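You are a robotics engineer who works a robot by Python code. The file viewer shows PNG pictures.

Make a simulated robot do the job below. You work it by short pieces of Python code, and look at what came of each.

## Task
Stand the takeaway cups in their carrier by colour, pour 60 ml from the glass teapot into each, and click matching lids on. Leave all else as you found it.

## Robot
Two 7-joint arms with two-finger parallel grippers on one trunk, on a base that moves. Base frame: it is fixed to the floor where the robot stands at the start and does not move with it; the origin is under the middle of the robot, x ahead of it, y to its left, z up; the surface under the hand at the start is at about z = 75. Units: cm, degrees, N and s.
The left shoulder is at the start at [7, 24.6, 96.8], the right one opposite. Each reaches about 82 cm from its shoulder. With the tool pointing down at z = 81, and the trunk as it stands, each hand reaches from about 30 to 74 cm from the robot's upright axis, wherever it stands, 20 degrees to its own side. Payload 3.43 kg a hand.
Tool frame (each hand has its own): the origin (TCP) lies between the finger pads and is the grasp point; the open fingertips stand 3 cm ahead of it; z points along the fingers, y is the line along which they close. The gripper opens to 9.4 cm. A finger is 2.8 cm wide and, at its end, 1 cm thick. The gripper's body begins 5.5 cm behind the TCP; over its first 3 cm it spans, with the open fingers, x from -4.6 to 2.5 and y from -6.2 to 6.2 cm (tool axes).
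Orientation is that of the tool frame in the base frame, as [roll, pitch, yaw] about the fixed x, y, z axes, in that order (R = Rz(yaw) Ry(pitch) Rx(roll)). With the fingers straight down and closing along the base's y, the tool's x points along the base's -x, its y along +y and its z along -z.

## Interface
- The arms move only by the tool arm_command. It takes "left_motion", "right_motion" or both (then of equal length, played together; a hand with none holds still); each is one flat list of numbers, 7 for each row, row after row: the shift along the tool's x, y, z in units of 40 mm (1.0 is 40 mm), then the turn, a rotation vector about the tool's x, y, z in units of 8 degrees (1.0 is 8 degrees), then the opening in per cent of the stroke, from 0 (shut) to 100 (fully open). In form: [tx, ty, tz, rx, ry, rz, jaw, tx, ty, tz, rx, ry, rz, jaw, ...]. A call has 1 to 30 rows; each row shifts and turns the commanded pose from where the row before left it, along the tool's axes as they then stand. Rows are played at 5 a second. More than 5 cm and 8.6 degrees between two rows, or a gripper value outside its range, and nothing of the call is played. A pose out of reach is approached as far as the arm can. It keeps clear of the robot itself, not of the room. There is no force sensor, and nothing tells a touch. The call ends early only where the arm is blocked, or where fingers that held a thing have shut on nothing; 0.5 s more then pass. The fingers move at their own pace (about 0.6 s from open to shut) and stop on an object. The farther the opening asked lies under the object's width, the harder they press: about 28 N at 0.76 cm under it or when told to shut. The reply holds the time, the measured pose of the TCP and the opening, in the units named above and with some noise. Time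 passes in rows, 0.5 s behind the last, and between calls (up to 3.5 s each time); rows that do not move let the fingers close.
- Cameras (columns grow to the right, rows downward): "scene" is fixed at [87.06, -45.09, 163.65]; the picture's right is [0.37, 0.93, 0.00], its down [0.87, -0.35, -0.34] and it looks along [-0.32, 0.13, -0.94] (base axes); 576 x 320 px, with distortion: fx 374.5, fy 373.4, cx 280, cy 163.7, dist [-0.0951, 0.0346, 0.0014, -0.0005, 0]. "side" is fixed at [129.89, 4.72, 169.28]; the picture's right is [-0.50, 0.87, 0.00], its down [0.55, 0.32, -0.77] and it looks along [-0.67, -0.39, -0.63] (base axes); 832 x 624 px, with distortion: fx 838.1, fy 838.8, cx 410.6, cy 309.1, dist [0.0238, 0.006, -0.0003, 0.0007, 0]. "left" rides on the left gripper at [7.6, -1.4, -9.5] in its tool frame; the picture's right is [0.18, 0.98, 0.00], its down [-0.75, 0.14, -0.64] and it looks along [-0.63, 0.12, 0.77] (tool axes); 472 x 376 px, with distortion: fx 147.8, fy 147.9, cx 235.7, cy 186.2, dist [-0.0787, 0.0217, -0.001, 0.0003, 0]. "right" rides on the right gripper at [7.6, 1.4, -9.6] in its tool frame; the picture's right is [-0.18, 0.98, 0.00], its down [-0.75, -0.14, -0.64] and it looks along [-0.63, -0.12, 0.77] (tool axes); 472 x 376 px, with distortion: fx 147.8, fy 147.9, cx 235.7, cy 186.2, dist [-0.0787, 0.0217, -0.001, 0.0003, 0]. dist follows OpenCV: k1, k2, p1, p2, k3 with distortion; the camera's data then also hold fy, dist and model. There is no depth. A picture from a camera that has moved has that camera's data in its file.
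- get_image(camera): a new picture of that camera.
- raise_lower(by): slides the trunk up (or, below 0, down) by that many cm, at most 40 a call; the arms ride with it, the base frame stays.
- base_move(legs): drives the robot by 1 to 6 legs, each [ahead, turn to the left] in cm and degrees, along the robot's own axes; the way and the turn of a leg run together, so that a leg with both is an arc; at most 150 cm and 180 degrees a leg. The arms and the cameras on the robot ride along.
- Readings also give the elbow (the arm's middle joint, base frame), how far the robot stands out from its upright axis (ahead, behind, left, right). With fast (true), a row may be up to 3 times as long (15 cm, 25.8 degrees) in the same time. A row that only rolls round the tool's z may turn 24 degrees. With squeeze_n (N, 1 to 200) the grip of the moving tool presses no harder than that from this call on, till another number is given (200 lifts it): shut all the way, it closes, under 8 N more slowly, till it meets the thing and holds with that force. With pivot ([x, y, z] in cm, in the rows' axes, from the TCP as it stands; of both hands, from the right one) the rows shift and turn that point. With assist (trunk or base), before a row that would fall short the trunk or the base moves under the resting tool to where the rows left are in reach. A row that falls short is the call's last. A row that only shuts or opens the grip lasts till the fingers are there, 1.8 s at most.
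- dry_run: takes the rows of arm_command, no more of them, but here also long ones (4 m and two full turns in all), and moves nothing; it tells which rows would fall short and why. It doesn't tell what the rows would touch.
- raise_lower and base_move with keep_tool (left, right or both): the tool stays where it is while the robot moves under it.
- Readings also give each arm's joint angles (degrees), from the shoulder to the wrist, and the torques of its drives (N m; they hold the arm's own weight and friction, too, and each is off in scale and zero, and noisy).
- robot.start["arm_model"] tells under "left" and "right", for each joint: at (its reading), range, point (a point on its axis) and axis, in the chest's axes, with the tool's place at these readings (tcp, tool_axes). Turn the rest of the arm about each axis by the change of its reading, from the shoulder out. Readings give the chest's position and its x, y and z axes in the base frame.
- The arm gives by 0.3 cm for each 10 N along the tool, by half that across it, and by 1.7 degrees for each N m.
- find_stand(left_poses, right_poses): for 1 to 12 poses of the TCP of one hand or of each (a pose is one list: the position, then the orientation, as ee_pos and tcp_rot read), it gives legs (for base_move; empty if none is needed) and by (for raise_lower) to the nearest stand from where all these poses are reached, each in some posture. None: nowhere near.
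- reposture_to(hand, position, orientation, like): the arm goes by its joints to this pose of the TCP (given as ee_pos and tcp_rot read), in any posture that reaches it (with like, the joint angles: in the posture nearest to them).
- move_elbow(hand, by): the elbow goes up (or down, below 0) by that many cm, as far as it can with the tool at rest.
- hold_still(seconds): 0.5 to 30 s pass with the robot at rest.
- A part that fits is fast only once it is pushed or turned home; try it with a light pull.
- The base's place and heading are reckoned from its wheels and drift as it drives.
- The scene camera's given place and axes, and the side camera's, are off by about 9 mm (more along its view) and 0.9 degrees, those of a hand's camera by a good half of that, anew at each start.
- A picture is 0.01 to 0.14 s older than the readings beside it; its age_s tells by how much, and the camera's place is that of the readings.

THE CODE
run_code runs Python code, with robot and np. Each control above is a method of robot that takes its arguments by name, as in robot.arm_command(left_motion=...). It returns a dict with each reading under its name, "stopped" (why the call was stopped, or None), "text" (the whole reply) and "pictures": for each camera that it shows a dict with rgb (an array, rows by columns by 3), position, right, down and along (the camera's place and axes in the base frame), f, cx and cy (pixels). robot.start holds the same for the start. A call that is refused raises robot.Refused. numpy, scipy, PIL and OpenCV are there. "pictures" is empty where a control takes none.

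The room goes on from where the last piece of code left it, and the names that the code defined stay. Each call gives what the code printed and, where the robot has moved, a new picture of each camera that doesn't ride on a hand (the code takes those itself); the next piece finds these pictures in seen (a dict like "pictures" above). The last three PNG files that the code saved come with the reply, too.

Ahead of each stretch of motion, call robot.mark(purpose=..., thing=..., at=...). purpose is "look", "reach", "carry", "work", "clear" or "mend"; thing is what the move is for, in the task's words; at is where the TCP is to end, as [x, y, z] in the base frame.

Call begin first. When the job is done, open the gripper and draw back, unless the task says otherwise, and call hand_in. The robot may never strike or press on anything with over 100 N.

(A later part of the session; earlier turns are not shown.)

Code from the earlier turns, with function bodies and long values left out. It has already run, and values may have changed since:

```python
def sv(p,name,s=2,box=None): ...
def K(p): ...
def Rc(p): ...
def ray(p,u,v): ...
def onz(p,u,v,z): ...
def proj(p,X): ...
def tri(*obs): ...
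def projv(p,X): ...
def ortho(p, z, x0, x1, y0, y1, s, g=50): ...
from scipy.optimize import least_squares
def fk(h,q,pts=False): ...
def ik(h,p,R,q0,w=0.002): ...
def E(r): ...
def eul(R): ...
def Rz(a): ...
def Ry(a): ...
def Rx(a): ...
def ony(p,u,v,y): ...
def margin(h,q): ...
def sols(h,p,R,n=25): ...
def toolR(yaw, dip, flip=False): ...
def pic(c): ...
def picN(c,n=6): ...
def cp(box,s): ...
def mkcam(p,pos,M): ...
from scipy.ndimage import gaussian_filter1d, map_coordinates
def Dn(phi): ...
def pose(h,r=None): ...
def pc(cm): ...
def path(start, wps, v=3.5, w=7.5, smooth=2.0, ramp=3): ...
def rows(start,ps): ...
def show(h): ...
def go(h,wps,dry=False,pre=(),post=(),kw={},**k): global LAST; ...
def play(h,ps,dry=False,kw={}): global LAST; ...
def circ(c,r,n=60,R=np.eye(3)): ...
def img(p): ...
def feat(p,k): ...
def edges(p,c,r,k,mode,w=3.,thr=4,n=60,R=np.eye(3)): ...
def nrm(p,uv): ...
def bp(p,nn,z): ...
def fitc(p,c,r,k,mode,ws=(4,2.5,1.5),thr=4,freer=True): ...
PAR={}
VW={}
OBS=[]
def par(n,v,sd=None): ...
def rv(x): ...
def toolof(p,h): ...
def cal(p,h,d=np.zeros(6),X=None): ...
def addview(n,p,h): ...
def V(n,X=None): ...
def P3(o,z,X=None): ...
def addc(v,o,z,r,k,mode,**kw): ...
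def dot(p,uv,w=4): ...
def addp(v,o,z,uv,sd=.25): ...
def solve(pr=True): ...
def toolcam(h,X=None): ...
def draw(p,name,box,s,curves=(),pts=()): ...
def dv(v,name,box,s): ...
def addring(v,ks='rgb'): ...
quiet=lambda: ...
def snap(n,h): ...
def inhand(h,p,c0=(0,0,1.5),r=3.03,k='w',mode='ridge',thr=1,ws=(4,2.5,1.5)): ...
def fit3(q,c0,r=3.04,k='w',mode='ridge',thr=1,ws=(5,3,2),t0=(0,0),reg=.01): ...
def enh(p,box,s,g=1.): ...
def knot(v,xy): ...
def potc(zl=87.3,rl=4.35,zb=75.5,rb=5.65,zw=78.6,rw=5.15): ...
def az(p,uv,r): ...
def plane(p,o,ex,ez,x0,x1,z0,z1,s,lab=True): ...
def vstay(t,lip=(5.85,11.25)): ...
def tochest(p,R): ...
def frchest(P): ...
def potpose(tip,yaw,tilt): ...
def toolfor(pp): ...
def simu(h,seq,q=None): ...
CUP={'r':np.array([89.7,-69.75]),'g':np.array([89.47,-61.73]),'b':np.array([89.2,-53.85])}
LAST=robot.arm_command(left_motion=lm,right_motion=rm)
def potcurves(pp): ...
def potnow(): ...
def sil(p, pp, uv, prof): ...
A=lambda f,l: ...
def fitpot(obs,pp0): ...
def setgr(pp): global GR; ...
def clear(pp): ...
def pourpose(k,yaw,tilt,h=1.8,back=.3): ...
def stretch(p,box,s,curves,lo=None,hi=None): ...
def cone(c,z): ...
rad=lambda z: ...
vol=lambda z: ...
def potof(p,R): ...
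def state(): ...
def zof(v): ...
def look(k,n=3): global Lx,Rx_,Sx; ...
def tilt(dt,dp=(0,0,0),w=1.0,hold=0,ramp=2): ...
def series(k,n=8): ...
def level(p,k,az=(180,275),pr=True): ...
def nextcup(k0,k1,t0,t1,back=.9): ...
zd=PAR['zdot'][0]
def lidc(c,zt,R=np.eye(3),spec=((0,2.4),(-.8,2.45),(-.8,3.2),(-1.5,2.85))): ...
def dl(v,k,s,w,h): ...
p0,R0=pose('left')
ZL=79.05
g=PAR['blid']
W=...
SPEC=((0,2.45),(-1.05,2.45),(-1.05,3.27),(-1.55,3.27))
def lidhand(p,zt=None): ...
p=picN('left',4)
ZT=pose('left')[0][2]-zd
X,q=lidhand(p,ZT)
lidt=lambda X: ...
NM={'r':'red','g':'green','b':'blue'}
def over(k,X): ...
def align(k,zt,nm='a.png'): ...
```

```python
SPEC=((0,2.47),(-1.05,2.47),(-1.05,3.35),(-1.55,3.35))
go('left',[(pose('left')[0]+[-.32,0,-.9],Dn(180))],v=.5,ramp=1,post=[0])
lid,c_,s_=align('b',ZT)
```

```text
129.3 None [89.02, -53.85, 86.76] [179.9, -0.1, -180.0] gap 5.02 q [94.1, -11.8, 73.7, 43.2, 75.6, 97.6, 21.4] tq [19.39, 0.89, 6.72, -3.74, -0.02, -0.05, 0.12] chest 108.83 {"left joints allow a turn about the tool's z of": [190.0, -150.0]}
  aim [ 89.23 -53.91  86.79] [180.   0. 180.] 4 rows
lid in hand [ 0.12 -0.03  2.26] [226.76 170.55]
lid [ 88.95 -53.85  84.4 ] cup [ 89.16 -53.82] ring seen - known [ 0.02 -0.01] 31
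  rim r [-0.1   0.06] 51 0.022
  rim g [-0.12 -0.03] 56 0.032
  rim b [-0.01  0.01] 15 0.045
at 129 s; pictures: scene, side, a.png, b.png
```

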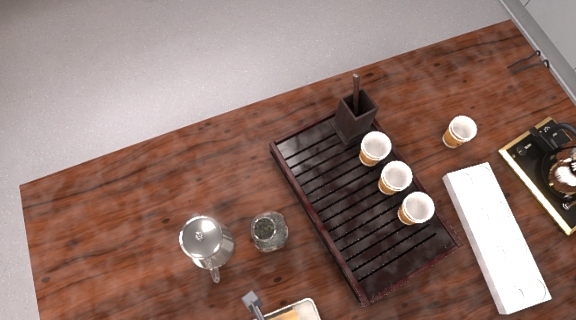

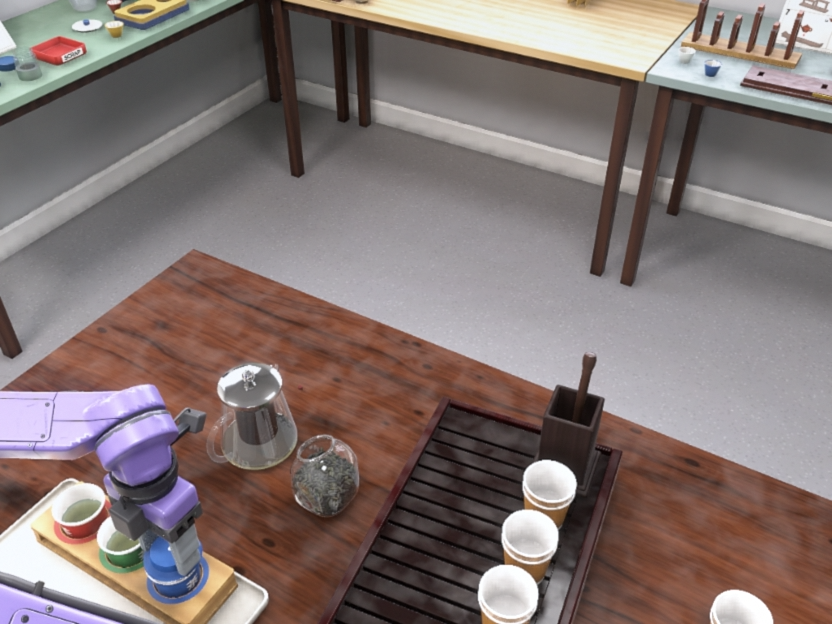

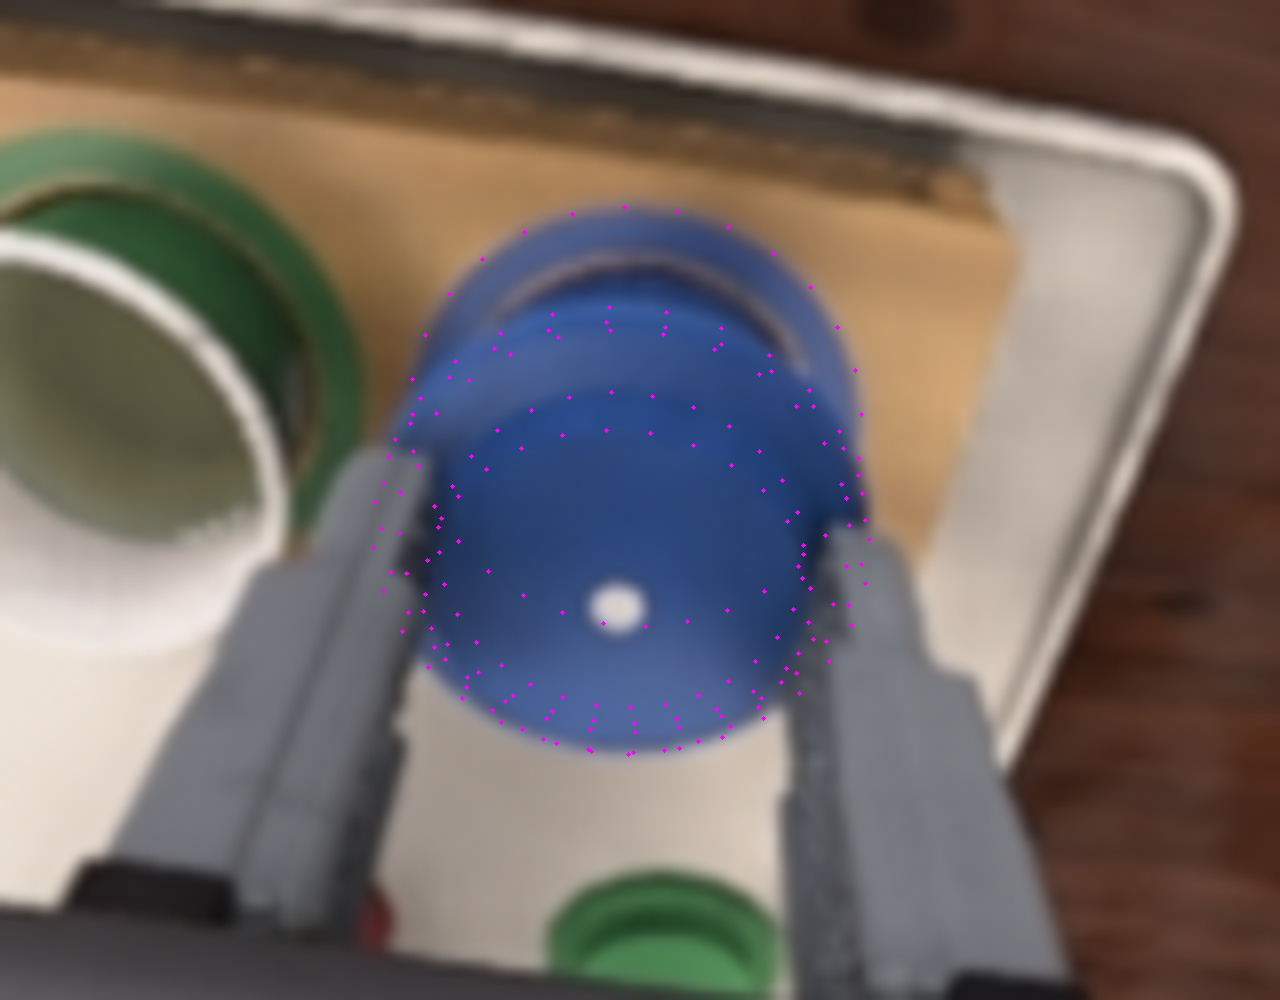

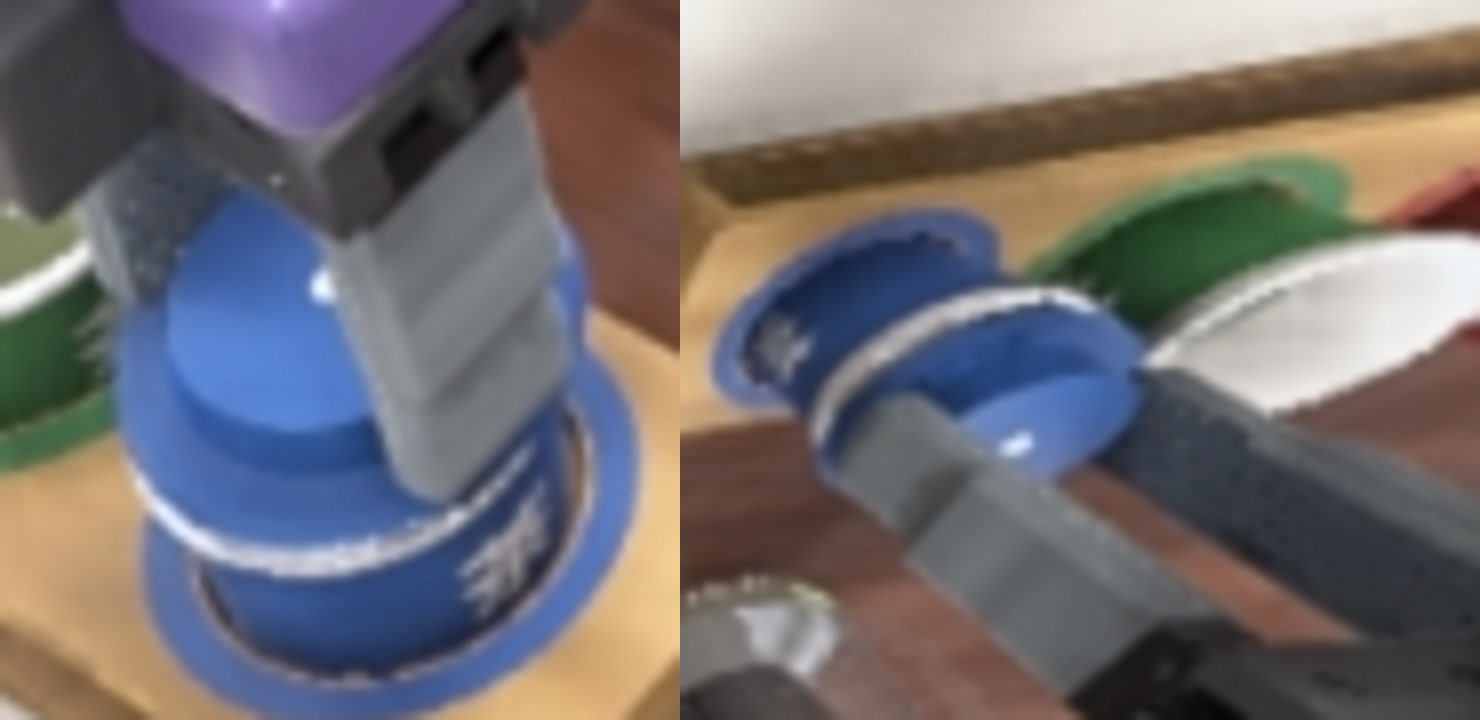

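```python
def relock(c_,rims,rings):
    obs=[]
    for j in rims:
        f=fitc(c_,P3(j+'in','zin'),3.07,'w','ridge',ws=(2.5,1.5),thr=2)
        if f: obs.append((P3(j+'in','zin'),PAR['rrim'][0],nrm(c_,f['e'])))
    for j in rings:
        f=fitc(c_,P3(j+'ring','zring'),3.68,j,'out',ws=(2.5,1.5),freer=False)
        if f: obs.append((P3(j+'ring','zring'),3.68,nrm(c_,f['e'])))
    mk=lambda x:mkcam(c_,c_['position']+x[:3],rv(x[3:])@Rc(c_))
    def f(x):
        q=mk(x);return np.concatenate([(np.linalg.norm(bp(q,n,c[2])-c,axis=1)-r)/.06 for c,r,n in obs]+[x/np.array([.15]*3+[.2]*3)])
    s=least_squares(f,np.zeros(6),loss='soft_l1');print('relock',s.x);return mk(s.x)
c2=relock(c_,'rg','gb')
u,v=proj(s_,[*CUP['b'],83])[0].round().astype(int);sm=cp((u-42,v-45),8);rm=cp((372,140),8)
r_=cal(picN('right',4),'right',PAR['v_R2'])
print(tri((c2,226.76,170.55),(s_,*sm(335,284))),tri((c2,226.76,170.55),(r_,*rm(1012-680,445))))
for z in (84.3,84.5,84.7):
    X_=bp(s_,nrm(s_,A(sm,[(165,325),(180,270),(230,210),(185,390),(240,425),(310,432),(370,415)])),z)
    s=least_squares(lambda x:np.hypot(*(X_[:,:2]-x).T)-2.5,CUP['b']);print(z,'side',s.x,np.std(s.fun).round(3),'hand',onz(c2,226.76,170.55,z)[:2],'right',onz(r_,*rm(1012-680,445),z)[:2])
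print(CUP['b'],fitc(cal(VW['R2'][0],'right',PAR['v_R2']),P3('bin','zin'),3.07,'w','ridge',ws=(2,1.5),thr=1,freer=False)['c'])
```

```text
relock [ 0.02  0.1   0.08 -0.24  0.08  0.18]
(array([ 88.87, -53.8 ,  84.6 ]), [0.02, 0.02]) (array([ 88.83, -53.77,  84.61]), [0.03, 0.03])
84.3 side [ 88.72 -53.92] 0.081 hand [ 89.05 -53.77] right [ 88.44 -54.23]
84.5 side [ 88.79 -53.78] 0.083 hand [ 88.92 -53.78] right [ 88.69 -53.9 ]
84.7 side [ 88.86 -53.65] 0.085 hand [ 88.79 -53.79] right [ 88.94 -53.58]
[ 89.15 -53.82] [ 89.35 -53.68  82.59]
at 129 s; pictures: none, as the robot has not moved
```

```python
def rel(d,n=2,hold=1,jaw=0.,kw={}):
    p,R=pose('left');d=np.array(d,float);u=(1-np.cos(np.pi*np.arange(1,n+1)/n))/2 if n>2 else np.arange(1,n+1)/n
    return play('left',[(p+d*x,R,jaw) for x in u]+[(p+d,R,jaw)]*hold,kw=kw)
def lidpos(k,zt,rims,show=True):
    p=picN('left',4);c_=cal(p,'left');tp,tR=toolof(p,'left');uv=dot(c_,proj(c_,tp+tR@[.15,0,zt])[0],6);c2=relock(c_,rims,'rgb' if k=='g' else k+'g')
    s_=cal(picN('side',4),'side');r_=cal(picN('right',4),'right',PAR['v_R2']);X=onz(c2,*uv,tp[2]-zt)
    us=dot(s_,proj(s_,X)[0]-[1,0],2)
    # the boss's top edge as the side camera sees it
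    best=[]
    for z in np.arange(X[2]-.7,X[2]+.7,.03):
        Y=onz(c2,*uv,z);F=feat(s_,'l');g=0
        for r,sg in((2.38,1),(2.62,-1)):
            w=proj(s_,circ(Y,r,72)[np.arange(-5,9)]);g+=sg*map_coordinates(F,[w[:,1],w[:,0]],order=1).mean()
        best.append((g,z))
    Y=onz(c2,*uv,max(best)[1]);print('lid top',Y,'off',Y[:2]-PAR[k+'in'],'zt',round(pose('left')[0][2]-Y[2],2),'uv',uv)
    u,v=proj(s_,[*CUP[k],83])[0].round().astype(int)
    if show: sv(np.hstack([draw(s_,None,(u-42,v-45,u+43,v+45),7,[],[proj(s_,circ(Y,2.5,24)),proj(s_,Y)]),draw(r_,None,(372,140,472,230),7,[],[proj(r_,Y)])]),'b.png',1);draw(c2,'a.png',(150,95,310,220),5)
    return Y,c2,s_,r_
rel([.3,-.04,-.25]);Y,c2,s_,r_=lidpos('b',2.15,'rg')
```

```text
130.4 None [89.39, -53.81, 86.56] [179.9, -0.1, -179.9] gap 5.02 q [94.0, -11.0, 73.8, 44.9, 75.4, 97.0, 22.7] tq [20.45, 2.52, 7.25, -2.86, -0.03, -0.02, 0.19] chest 108.83 {"left joints allow a turn about the tool's z of": [190.0, -150.0]}
  aim [ 89.32 -53.89  86.51] [179.9  -0.1 180. ] 3 rows
relock [ 0.11  0.02  0.05 -0.26  0.05  0.22]
lid top [ 89.12 -53.82  84.32] off [-0.04 -0.01] zt 2.24 uv [226.76 170.54]
at 130 s; pictures: scene, side, b.png, a.png
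```

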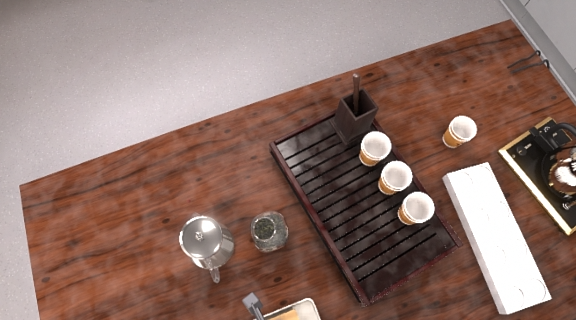

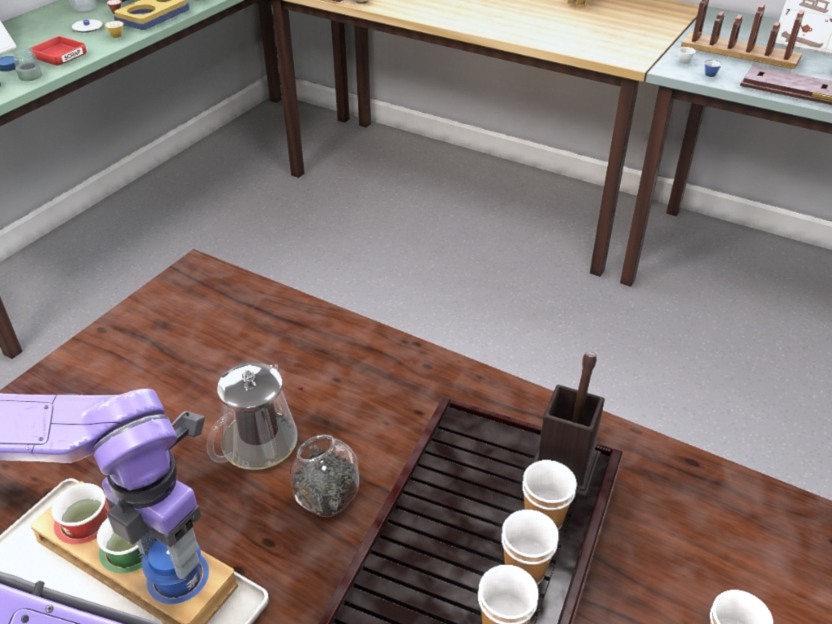

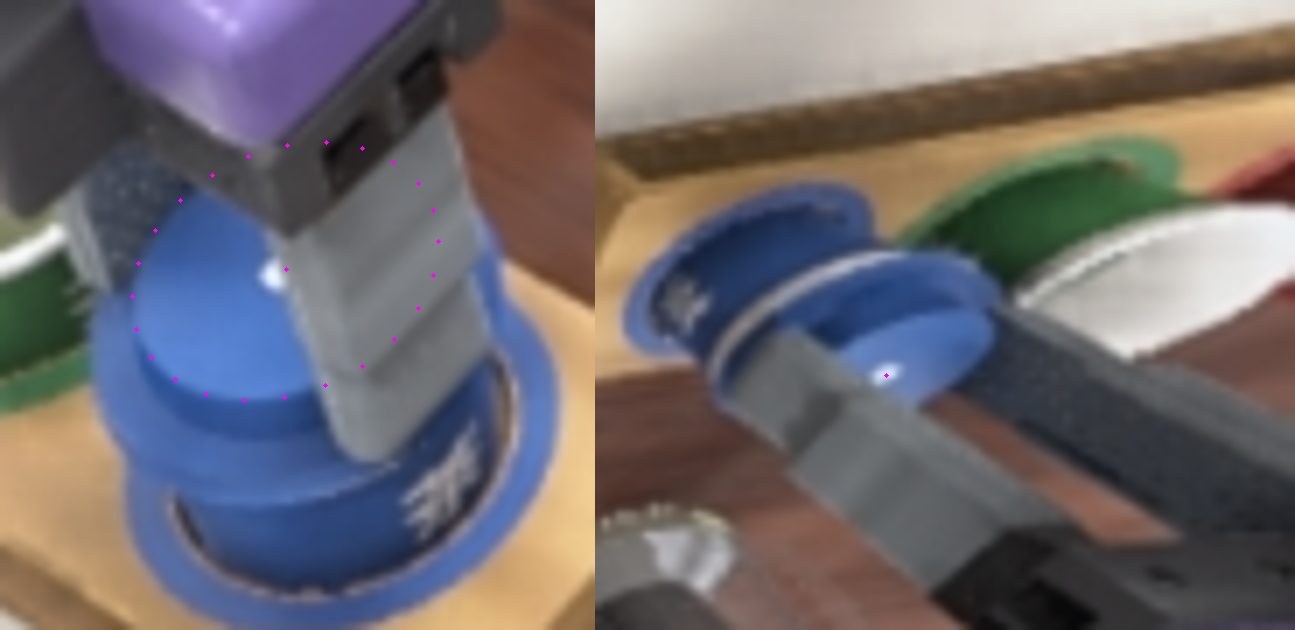

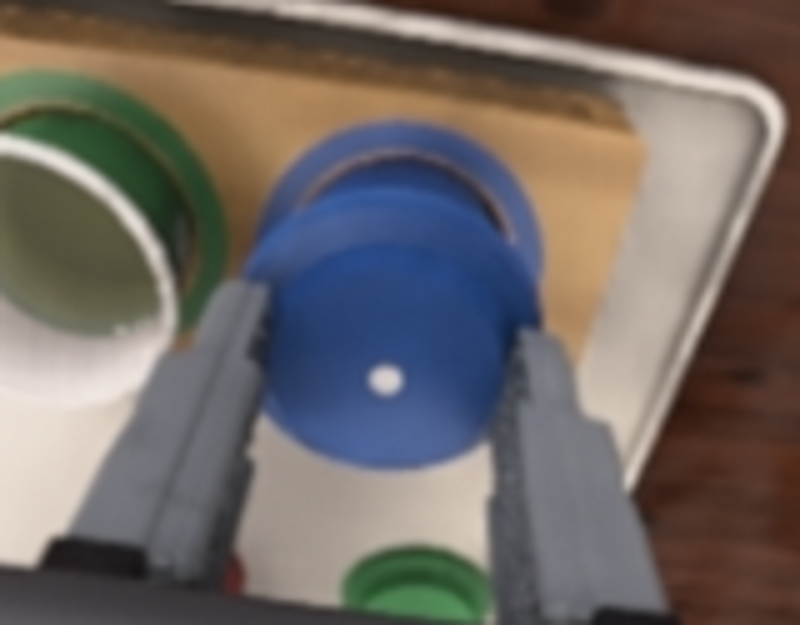

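```python
def force(t0):
    T,Rt,ps,ax=fk('left',LAST['left_joint angles'],True);J=np.cross(ax,T-ps)/100
    F=-np.linalg.lstsq(J,np.array(LAST['left_joint torques'])-t0,rcond=None)[0]@np.array(LAST['chest axes']);print('force on hand',F);return F
TQ0=np.array(LAST['left_joint torques']);Z0=pose('left')[0][2]
robot.mark(purpose='work',thing='blue lid',at=list(pose('left')[0]-[0,0,.6]))
rel([0,0,-1.0],n=5,hold=1);force(TQ0);Y,c2,s_,r_=lidpos('b',2.15,'rg')
```

```text
131.8 None [89.37, -53.98, 85.83] [179.9, -0.4, -179.9] gap 5.01 q [93.3, -11.2, 73.6, 44.6, 75.1, 96.2, 23.0] tq [14.71, 0.54, 4.92, -0.85, 0.49, 0.4, 0.14] chest 108.84 {"left joints allow a turn about the tool's z of": [190.0, -150.0]}
  aim [ 89.39 -53.81  85.56] [ 179.9   -0.1 -179.9] 6 rows
force on hand [-2.9  -1.27 10.53]
relock [-0.06  0.13 -0.02 -0.26  0.07  0.18]
lid top [ 89.12 -53.83  83.7 ] off [-0.04 -0.02] zt 2.13 uv [226.75 170.55]
at 132 s; pictures: scene, side, b.png, a.png
```

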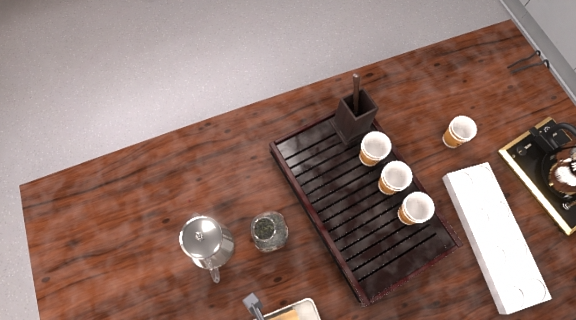

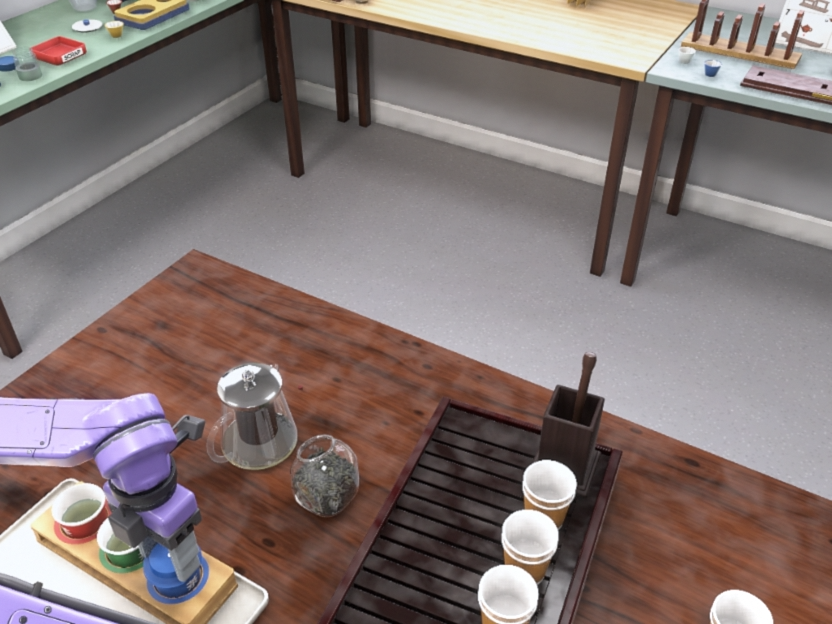

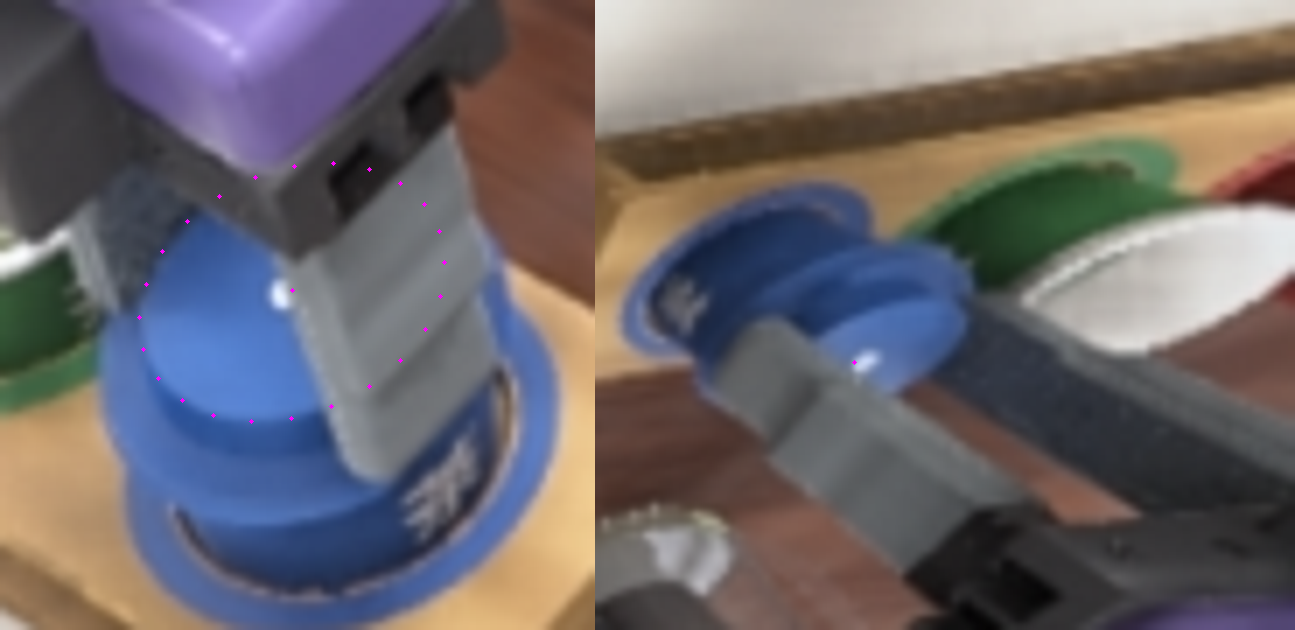

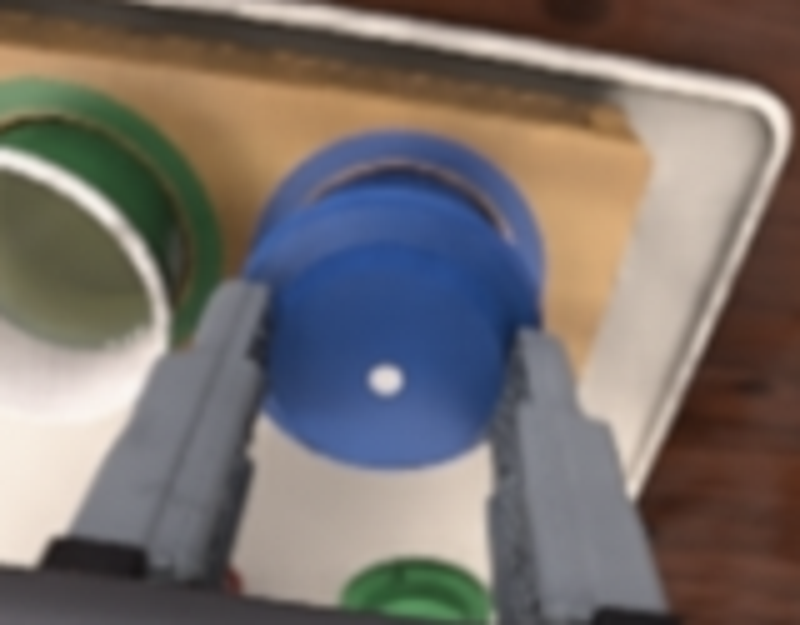

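```python
rel([0,0,-.3],n=2,hold=1);force(TQ0);Y,c2,sA,rA=lidpos('b',2.15,'rg',False)
rel([0,0,1.15],n=5,hold=1);force(TQ0);Y,c2,sB,rB=lidpos('b',2.15,'rg',False)
def cmpcup(k,sA,sB,rA,rB):
    u,v=proj(sA,[*CUP[k],82])[0].round().astype(int);bx=(u-42,v-40,u+43,v+42)
    sv(np.hstack([draw(s,None,bx,8) for s in(sA,sB)]),'a.png',1);sv(np.hstack([draw(s,None,(372,145,472,215),7) for s in(rA,rB)]),'b.png',1)
cmpcup('b',sA,sB,rA,rB)
```

```text
132.4 None [89.37, -53.97, 85.82] [179.9, -0.4, -179.9] gap 5.01 q [93.1, -11.4, 73.6, 44.1, 75.1, 96.3, 22.8] tq [11.3, -0.18, 2.89, -1.24, 0.34, 0.11, 0.05] chest 108.81 {"left joints allow a turn about the tool's z of": [190.0, -150.0]}
  aim [ 89.37 -53.98  85.53] [ 179.9   -0.4 -179.9] 3 rows
force on hand [ 0.57 -3.63 19.2 ]
relock [-0.05  0.13 -0.02 -0.28  0.09  0.17]
lid top [ 89.1  -53.83  83.72] off [-0.06 -0.01] zt 2.1 uv [226.75 170.55]
134.0 None [89.31, -53.86, 86.29] [-180.0, -0.1, -179.8] gap 4.98 q [93.8, -11.1, 73.7, 44.8, 75.3, 96.9, 22.7] tq [20.1, 1.22, 7.24, -3.66, 0.08, 0.15, 0.06] chest 108.85 {"left joints allow a turn about the tool's z of": [190.0, -150.0]}
  aim [ 89.37 -53.97  86.97] [ 179.9   -0.4 -179.9] 6 rows
force on hand [ 1.85 -2.67  1.46]
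relock [ 0.02  0.14  0.07 -0.27  0.06  0.23]
lid top [ 89.13 -53.81  84.11] off [-0.03  0.01] zt 2.18 uv [226.75 170.54]
at 134 s; pictures: scene, side, a.png, b.png
```

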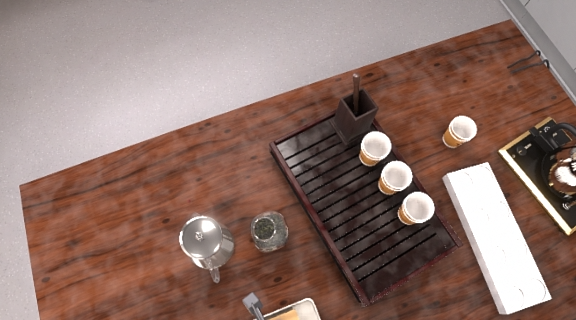

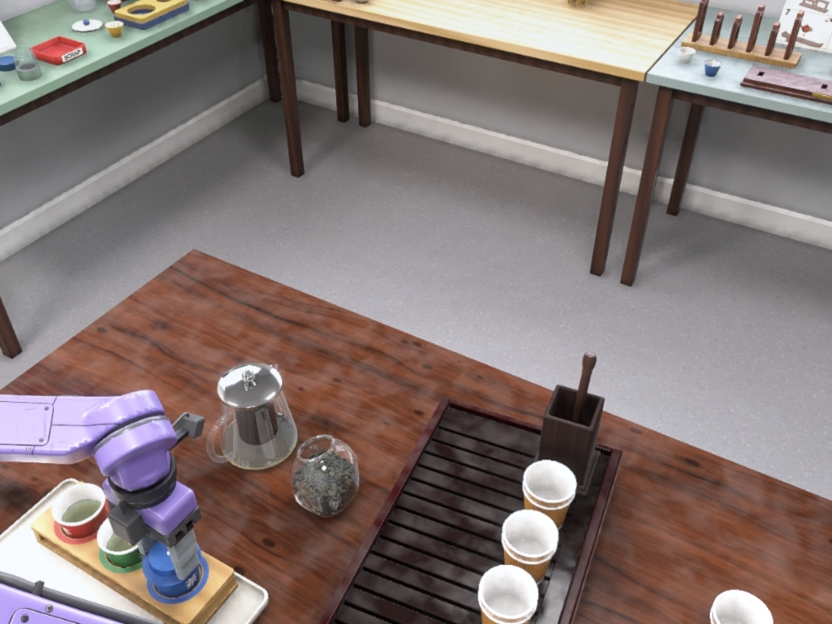

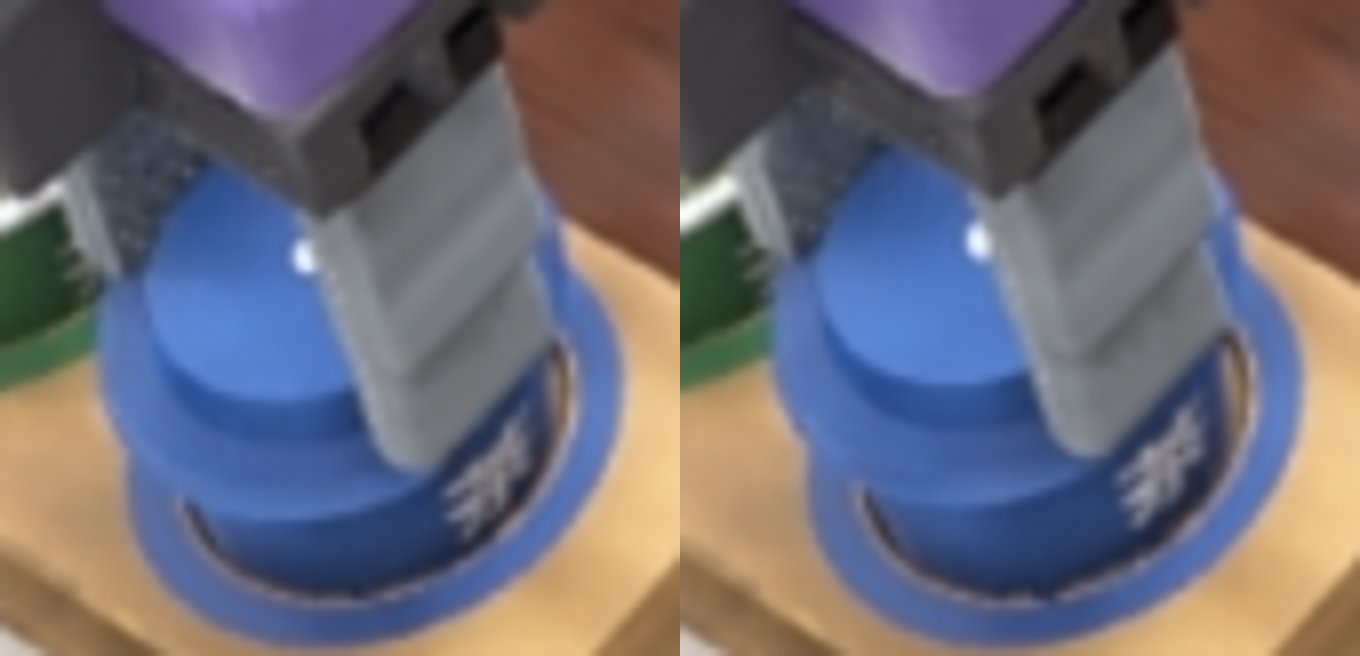

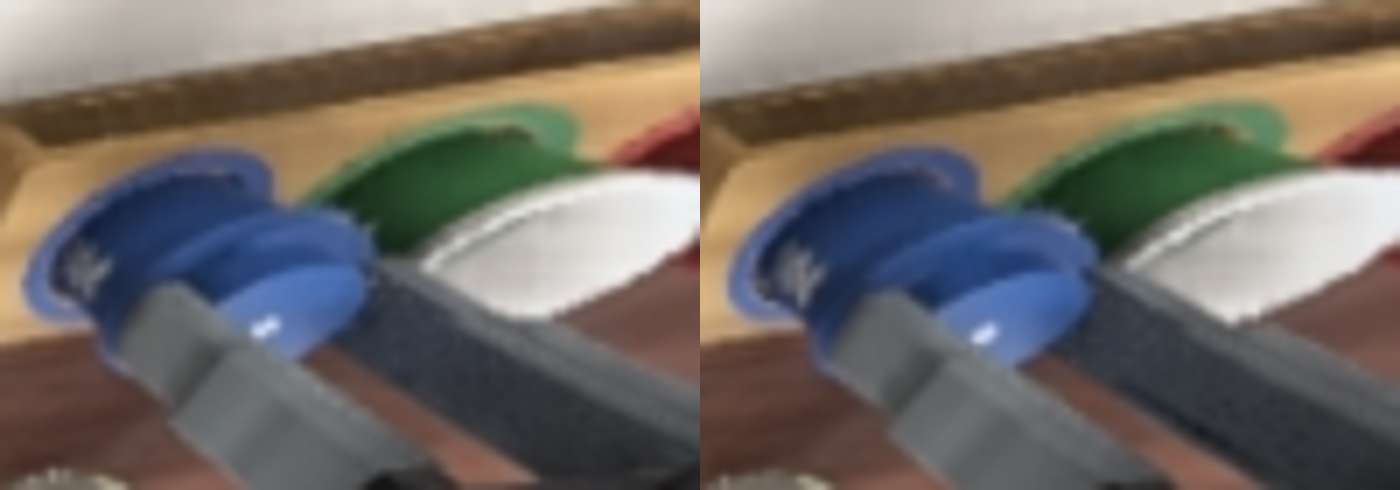

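```python
def release(k,dz):
    rel([0,0,-dz],n=3,hold=1);robot.mark(purpose='clear',thing=NM[k]+' lid',at=list(pose('left')[0]));go('left',[],post=[pc(6.4)])
def fetch(k):
    p0=pose('left')[0];g=PAR[k+'lid']+[-.08,0]
    W=[([p0[0],p0[1],90],Dn(180)),([96.5,p0[1]+(g[1]-p0[1])*.42,89.8],),([*g,85.5],),([*g,ZL+.03],)]
    ps=go('left',W,dry=True,v=2.8,smooth=1.2,ramp=4)
    robot.mark(purpose='reach',thing=NM[k]+' lid',at=[*g,ZL]);go('left',W,v=2.8,smooth=1.2,ramp=4)
    p=picN('left',3);zt=pose('left')[0][2]-zd-.1;X,q=lidhand(p,zt)
    assert abs(X[0])<.5 and abs(X[1])<.5 and 1.9<zt<2.45
    go('left',[],post=[0,0],kw=dict(squeeze_n=10))
    p=picN('left',3);zt=pose('left')[0][2]-zd-.1;X,q=lidhand(p,zt);draw(q,'c.png',(160,120,300,230),6,[],[proj(q,c[::2]) for c in lidt(X)])
    assert 4.85<LAST['left_finger_gap']<5.15
    return X
release('b',.48);X=fetch('g');over('g',X);Y,c2,s_,r_=lidpos('g',X[2],'r')
```

```text
134.9 None [89.3, -53.85, 85.84] [-180.0, -0.1, -179.8] gap 4.98 q [93.3, -11.1, 73.7, 44.7, 75.2, 96.4, 22.9] tq [20.01, 0.65, 6.52, -3.15, 0.0, 0.23, 0.1] chest 108.85 {"left joints allow a turn about the tool's z of": [190.0, -150.0]}
  aim [ 89.31 -53.86  85.81] [-180.    -0.1 -179.8] 4 rows
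135.4 None [89.31, -53.81, 85.85] [-179.6, -0.2, -179.9] gap 6.38 q [93.4, -11.5, 73.4, 44.3, 75.1, 96.7, 22.8] tq [19.58, 1.09, 6.91, -3.29, -0.09, 0.03, 0.04] chest 108.85 {"left joints allow a turn about the tool's z of": [190.0, -150.0]}
  aim [ 89.3  -53.85  85.84] [-180.    -0.1 -179.8] 1 rows
15 rows every row is in reach
138.7 None [106.23, -50.41, 79.08] [180.0, 0.0, -180.0] gap 6.38 q [89.8, -3.3, 72.9, 85.3, 66.0, 86.6, 61.1] tq [14.99, 1.18, 9.66, -0.67, -0.23, 0.03, 0.07] chest 108.86 {"left joints allow a turn about the tool's z of": [230.0, -170.0]}
  aim [106.2  -50.25  79.08] [180.   0. 180.] 15 rows
lid in hand [-0.05  0.11  2.09] [227.74 173.05]
140.6 None [106.24, -50.43, 79.09] [179.9, 0.0, 179.9] gap 5.0 q [89.8, -3.2, 72.9, 85.4, 66.0, 86.6, 60.9] tq [14.12, 0.23, 8.85, -1.39, 0.09, 0.03, 0.08] chest 108.85 {"left joints allow a turn about the tool's z of": [230.0, -170.0]}
  aim [106.23 -50.41  79.08] [180.   0. 180.] 2 rows
lid in hand [-0.05 -0.03  2.1 ] [226.36 172.77]
144.6 None [89.4, -61.68, 87.29] [179.9, 0.1, 179.9] gap 5.0 q [97.2, 5.4, 73.8, 63.3, 75.0, 95.3, 24.7] tq [19.41, 1.38, 8.88, -3.14, -0.11, -0.05, 0.15] chest 108.85 {"left joints allow a turn about the tool's z of": [190.0, -150.0]}
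  aim [ 89.4  -61.68  87.47] [180.   0. 180.] 19 rows
relock [ 0.13  0.23  0.05 -0.58  0.26  0.03]
lid top [ 89.42 -61.5   85.18] off [-0.02  0.21] zt 2.11 uv [226.36 172.78]
at 145 s; pictures: scene, side, c.png, b.png, a.png
```

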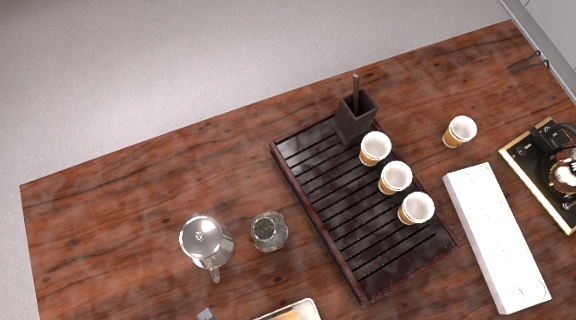

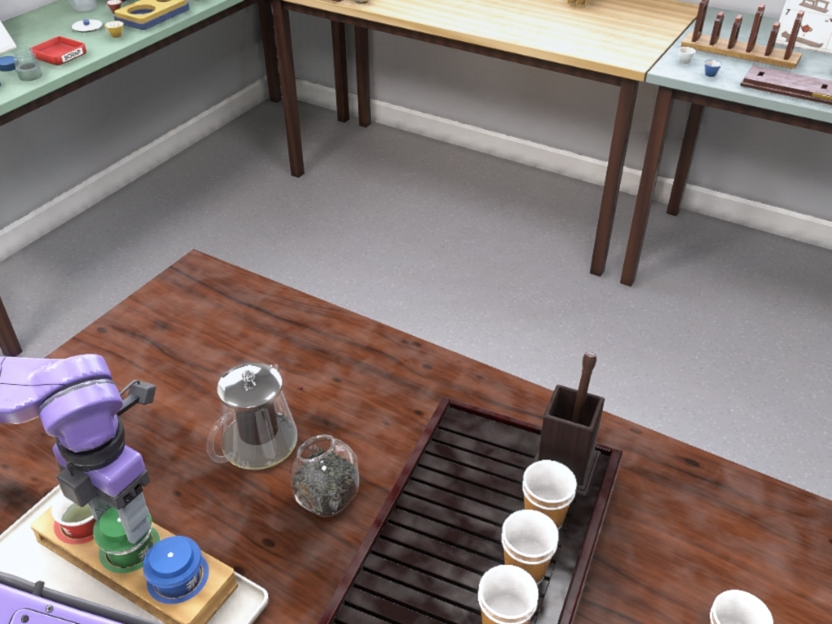

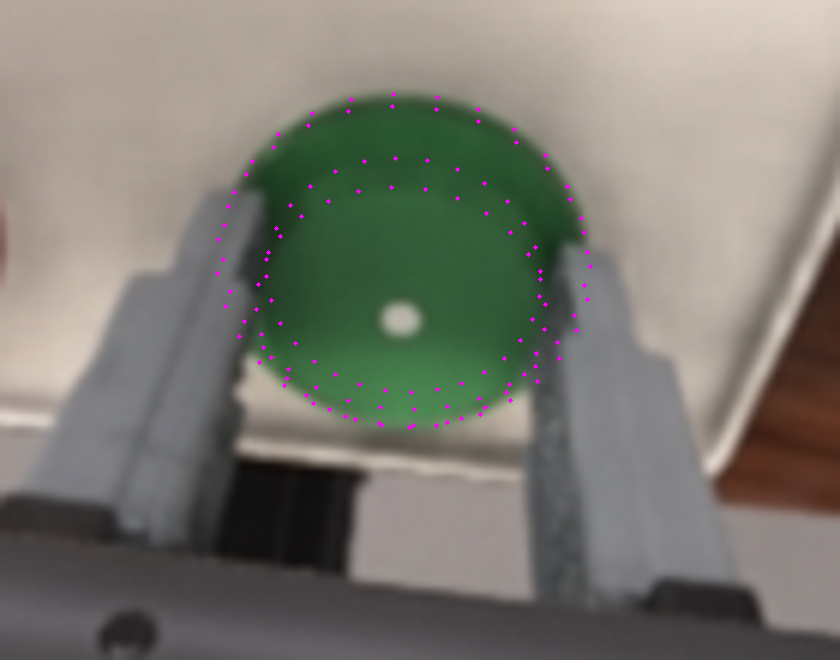

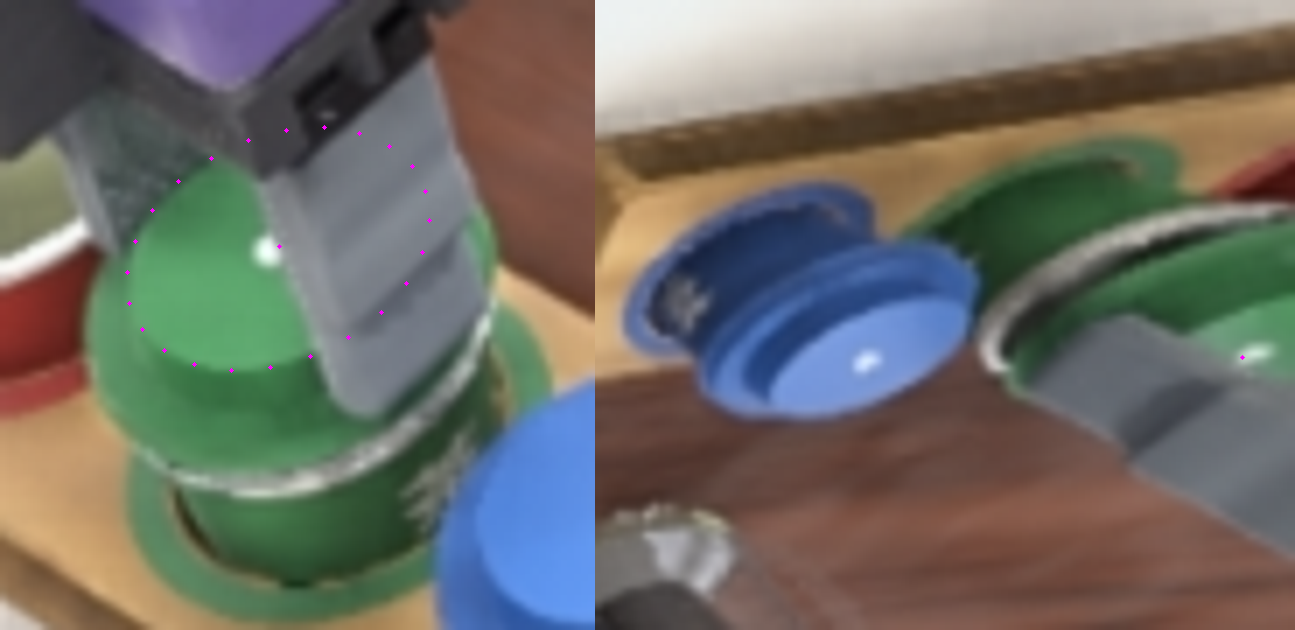

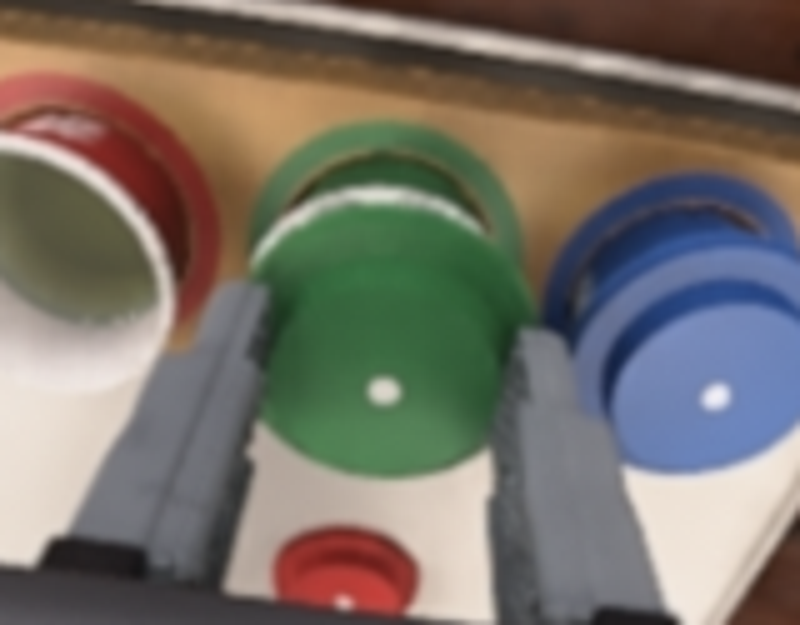

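```python
rel([-.02,-.1,-.85],n=3);Y,c2,s_,r_=lidpos('g',X[2],'r')
ur=dot(r_,proj(r_,Y)[0],3);print(tri((c2,226.36,172.78),(r_,*ur)))
ub=dot(r_,proj(r_,[89.13,-53.82,83.75])[0],3);us=dot(s_,proj(s_,[89.13,-53.82,83.75])[0],4);ul=dot(c2,proj(c2,[89.13,-53.82,83.75])[0],6);print('blue',tri((c2,*ul),(s_,*us)),tri((c2,*ul),(r_,*ub)))
```

```text
145.5 None [89.37, -61.71, 86.61] [180.0, 0.1, 179.9] gap 5.0 q [96.5, 5.5, 73.6, 63.3, 74.7, 94.6, 25.0] tq [19.68, 0.64, 8.89, -3.13, -0.02, -0.06, 0.08] chest 108.85 {"left joints allow a turn about the tool's z of": [190.0, -150.0]}
  aim [ 89.38 -61.78  86.44] [179.9   0.1 179.9] 4 rows
relock [ 0.04  0.23  0.06 -0.73  0.28 -0.02]
lid top [ 89.41 -61.63  84.44] off [-0.03  0.08] zt 2.17 uv [226.36 172.78]
(array([ 89.48, -61.68,  84.45]), [0.08, 0.08])
blue (array([ 89.13, -53.85,  83.63]), [0.03, 0.03]) (array([ 89.1 , -53.93,  83.72]), [0.05, 0.05])
at 146 s; pictures: scene, side, b.png, a.png
```

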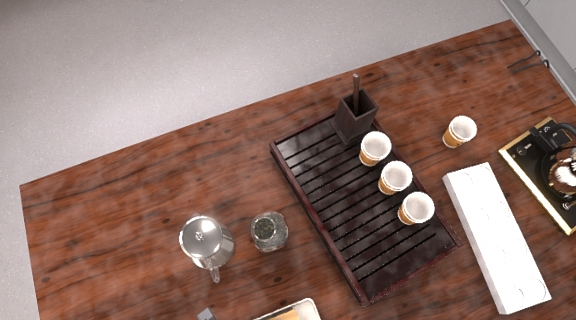

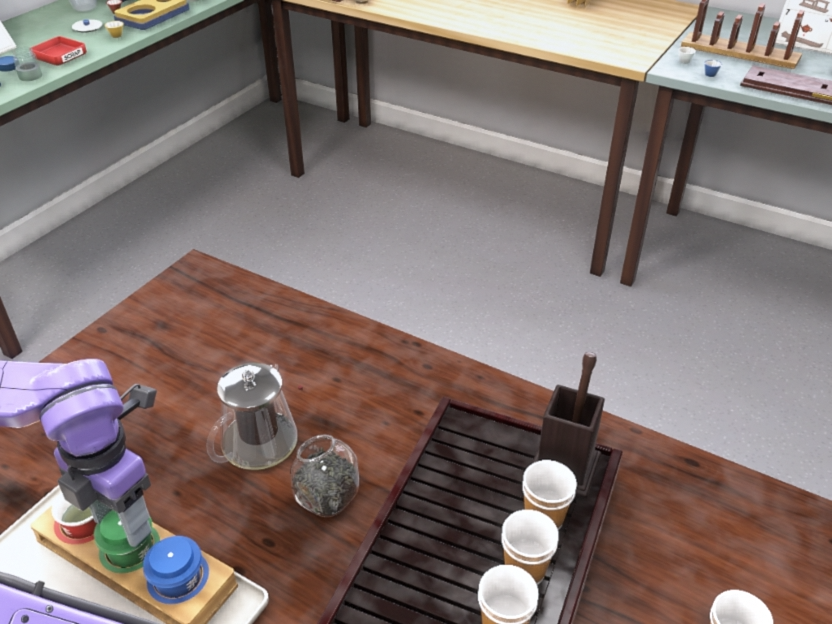

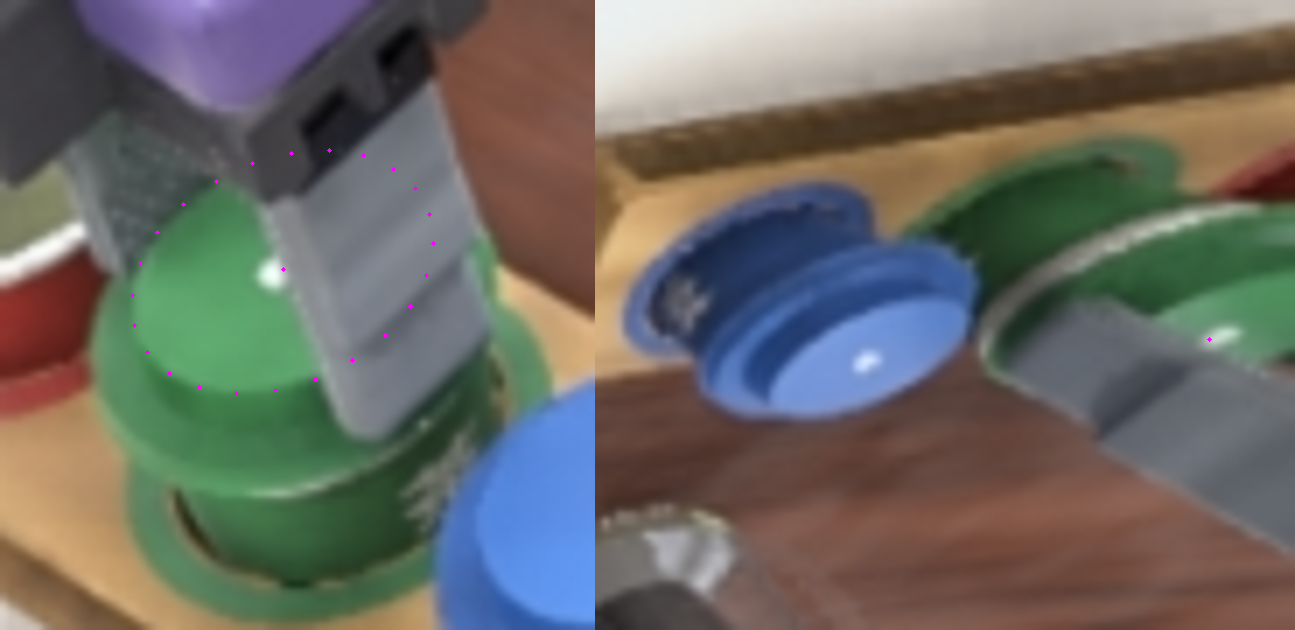

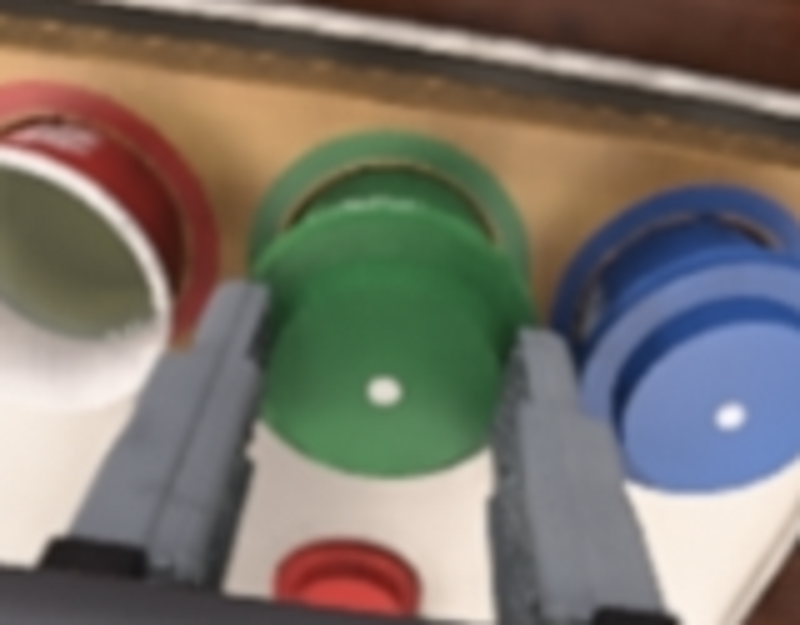

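```python
def presspull(k,Y,zt,rims,dxy=(0,0)):
    global sA,sB,rA,rB
    TQ0=np.array(LAST['left_joint torques']);dz=Y[2]-83.7
    robot.mark(purpose='work',thing=NM[k]+' lid',at=list(pose('left')[0]-[0,0,dz]))
    rel([*dxy,-dz-.62],n=7,hold=2);F=force(TQ0);Y1,c2,sA,rA=lidpos(k,zt,rims,False);z1=pose('left')[0][2]
    assert Y1[2]<83.95
    rel([0,0,1.15],n=5,hold=1);force(TQ0);Y2,c2,sB,rB=lidpos(k,zt,rims,False);cmpcup(k,sA,sB,rA,rB)
    return pose('left')[0][2]-z1
up=presspull('g',Y,X[2],'r',(-.04,0));print(up)
```

```text
147.4 None [89.32, -61.73, 85.75] [-179.9, -0.1, -180.0] gap 5.0 q [95.7, 5.1, 73.3, 62.8, 74.4, 93.8, 25.3] tq [13.26, -1.22, 5.31, -0.34, 0.84, 0.28, 0.11] chest 108.81 {"left joints allow a turn about the tool's z of": [190.0, -150.0]}
  aim [ 89.33 -61.71  85.25] [180.    0.1 179.9] 9 rows
force on hand [-4.79 -0.76 11.2 ]
relock [ 0.15  0.27  0.05 -0.74  0.22 -0.01]
lid top [ 89.4  -61.62  83.69] off [-0.04  0.09] zt 2.06 uv [226.35 172.79]
149.1 None [89.33, -61.62, 86.29] [-179.9, 0.3, 179.9] gap 5.0 q [96.3, 5.1, 73.5, 62.9, 74.8, 94.6, 24.9] tq [20.66, 1.08, 9.37, -3.11, 0.19, 0.1, 0.06] chest 108.89 {"left joints allow a turn about the tool's z of": [190.0, -150.0]}
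  aim [ 89.32 -61.73  86.9 ] [-179.9   -0.1 -180. ] 6 rows
force on hand [-1.34  1.23 -2.59]
relock [ 0.08  0.28  0.08 -0.59  0.24 -0.  ]
lid top [ 89.46 -61.59  84.15] off [0.02 0.12] zt 2.14 uv [226.37 172.81]
0.5400000000000063
at 149 s; pictures: scene, side, a.png, b.png
```

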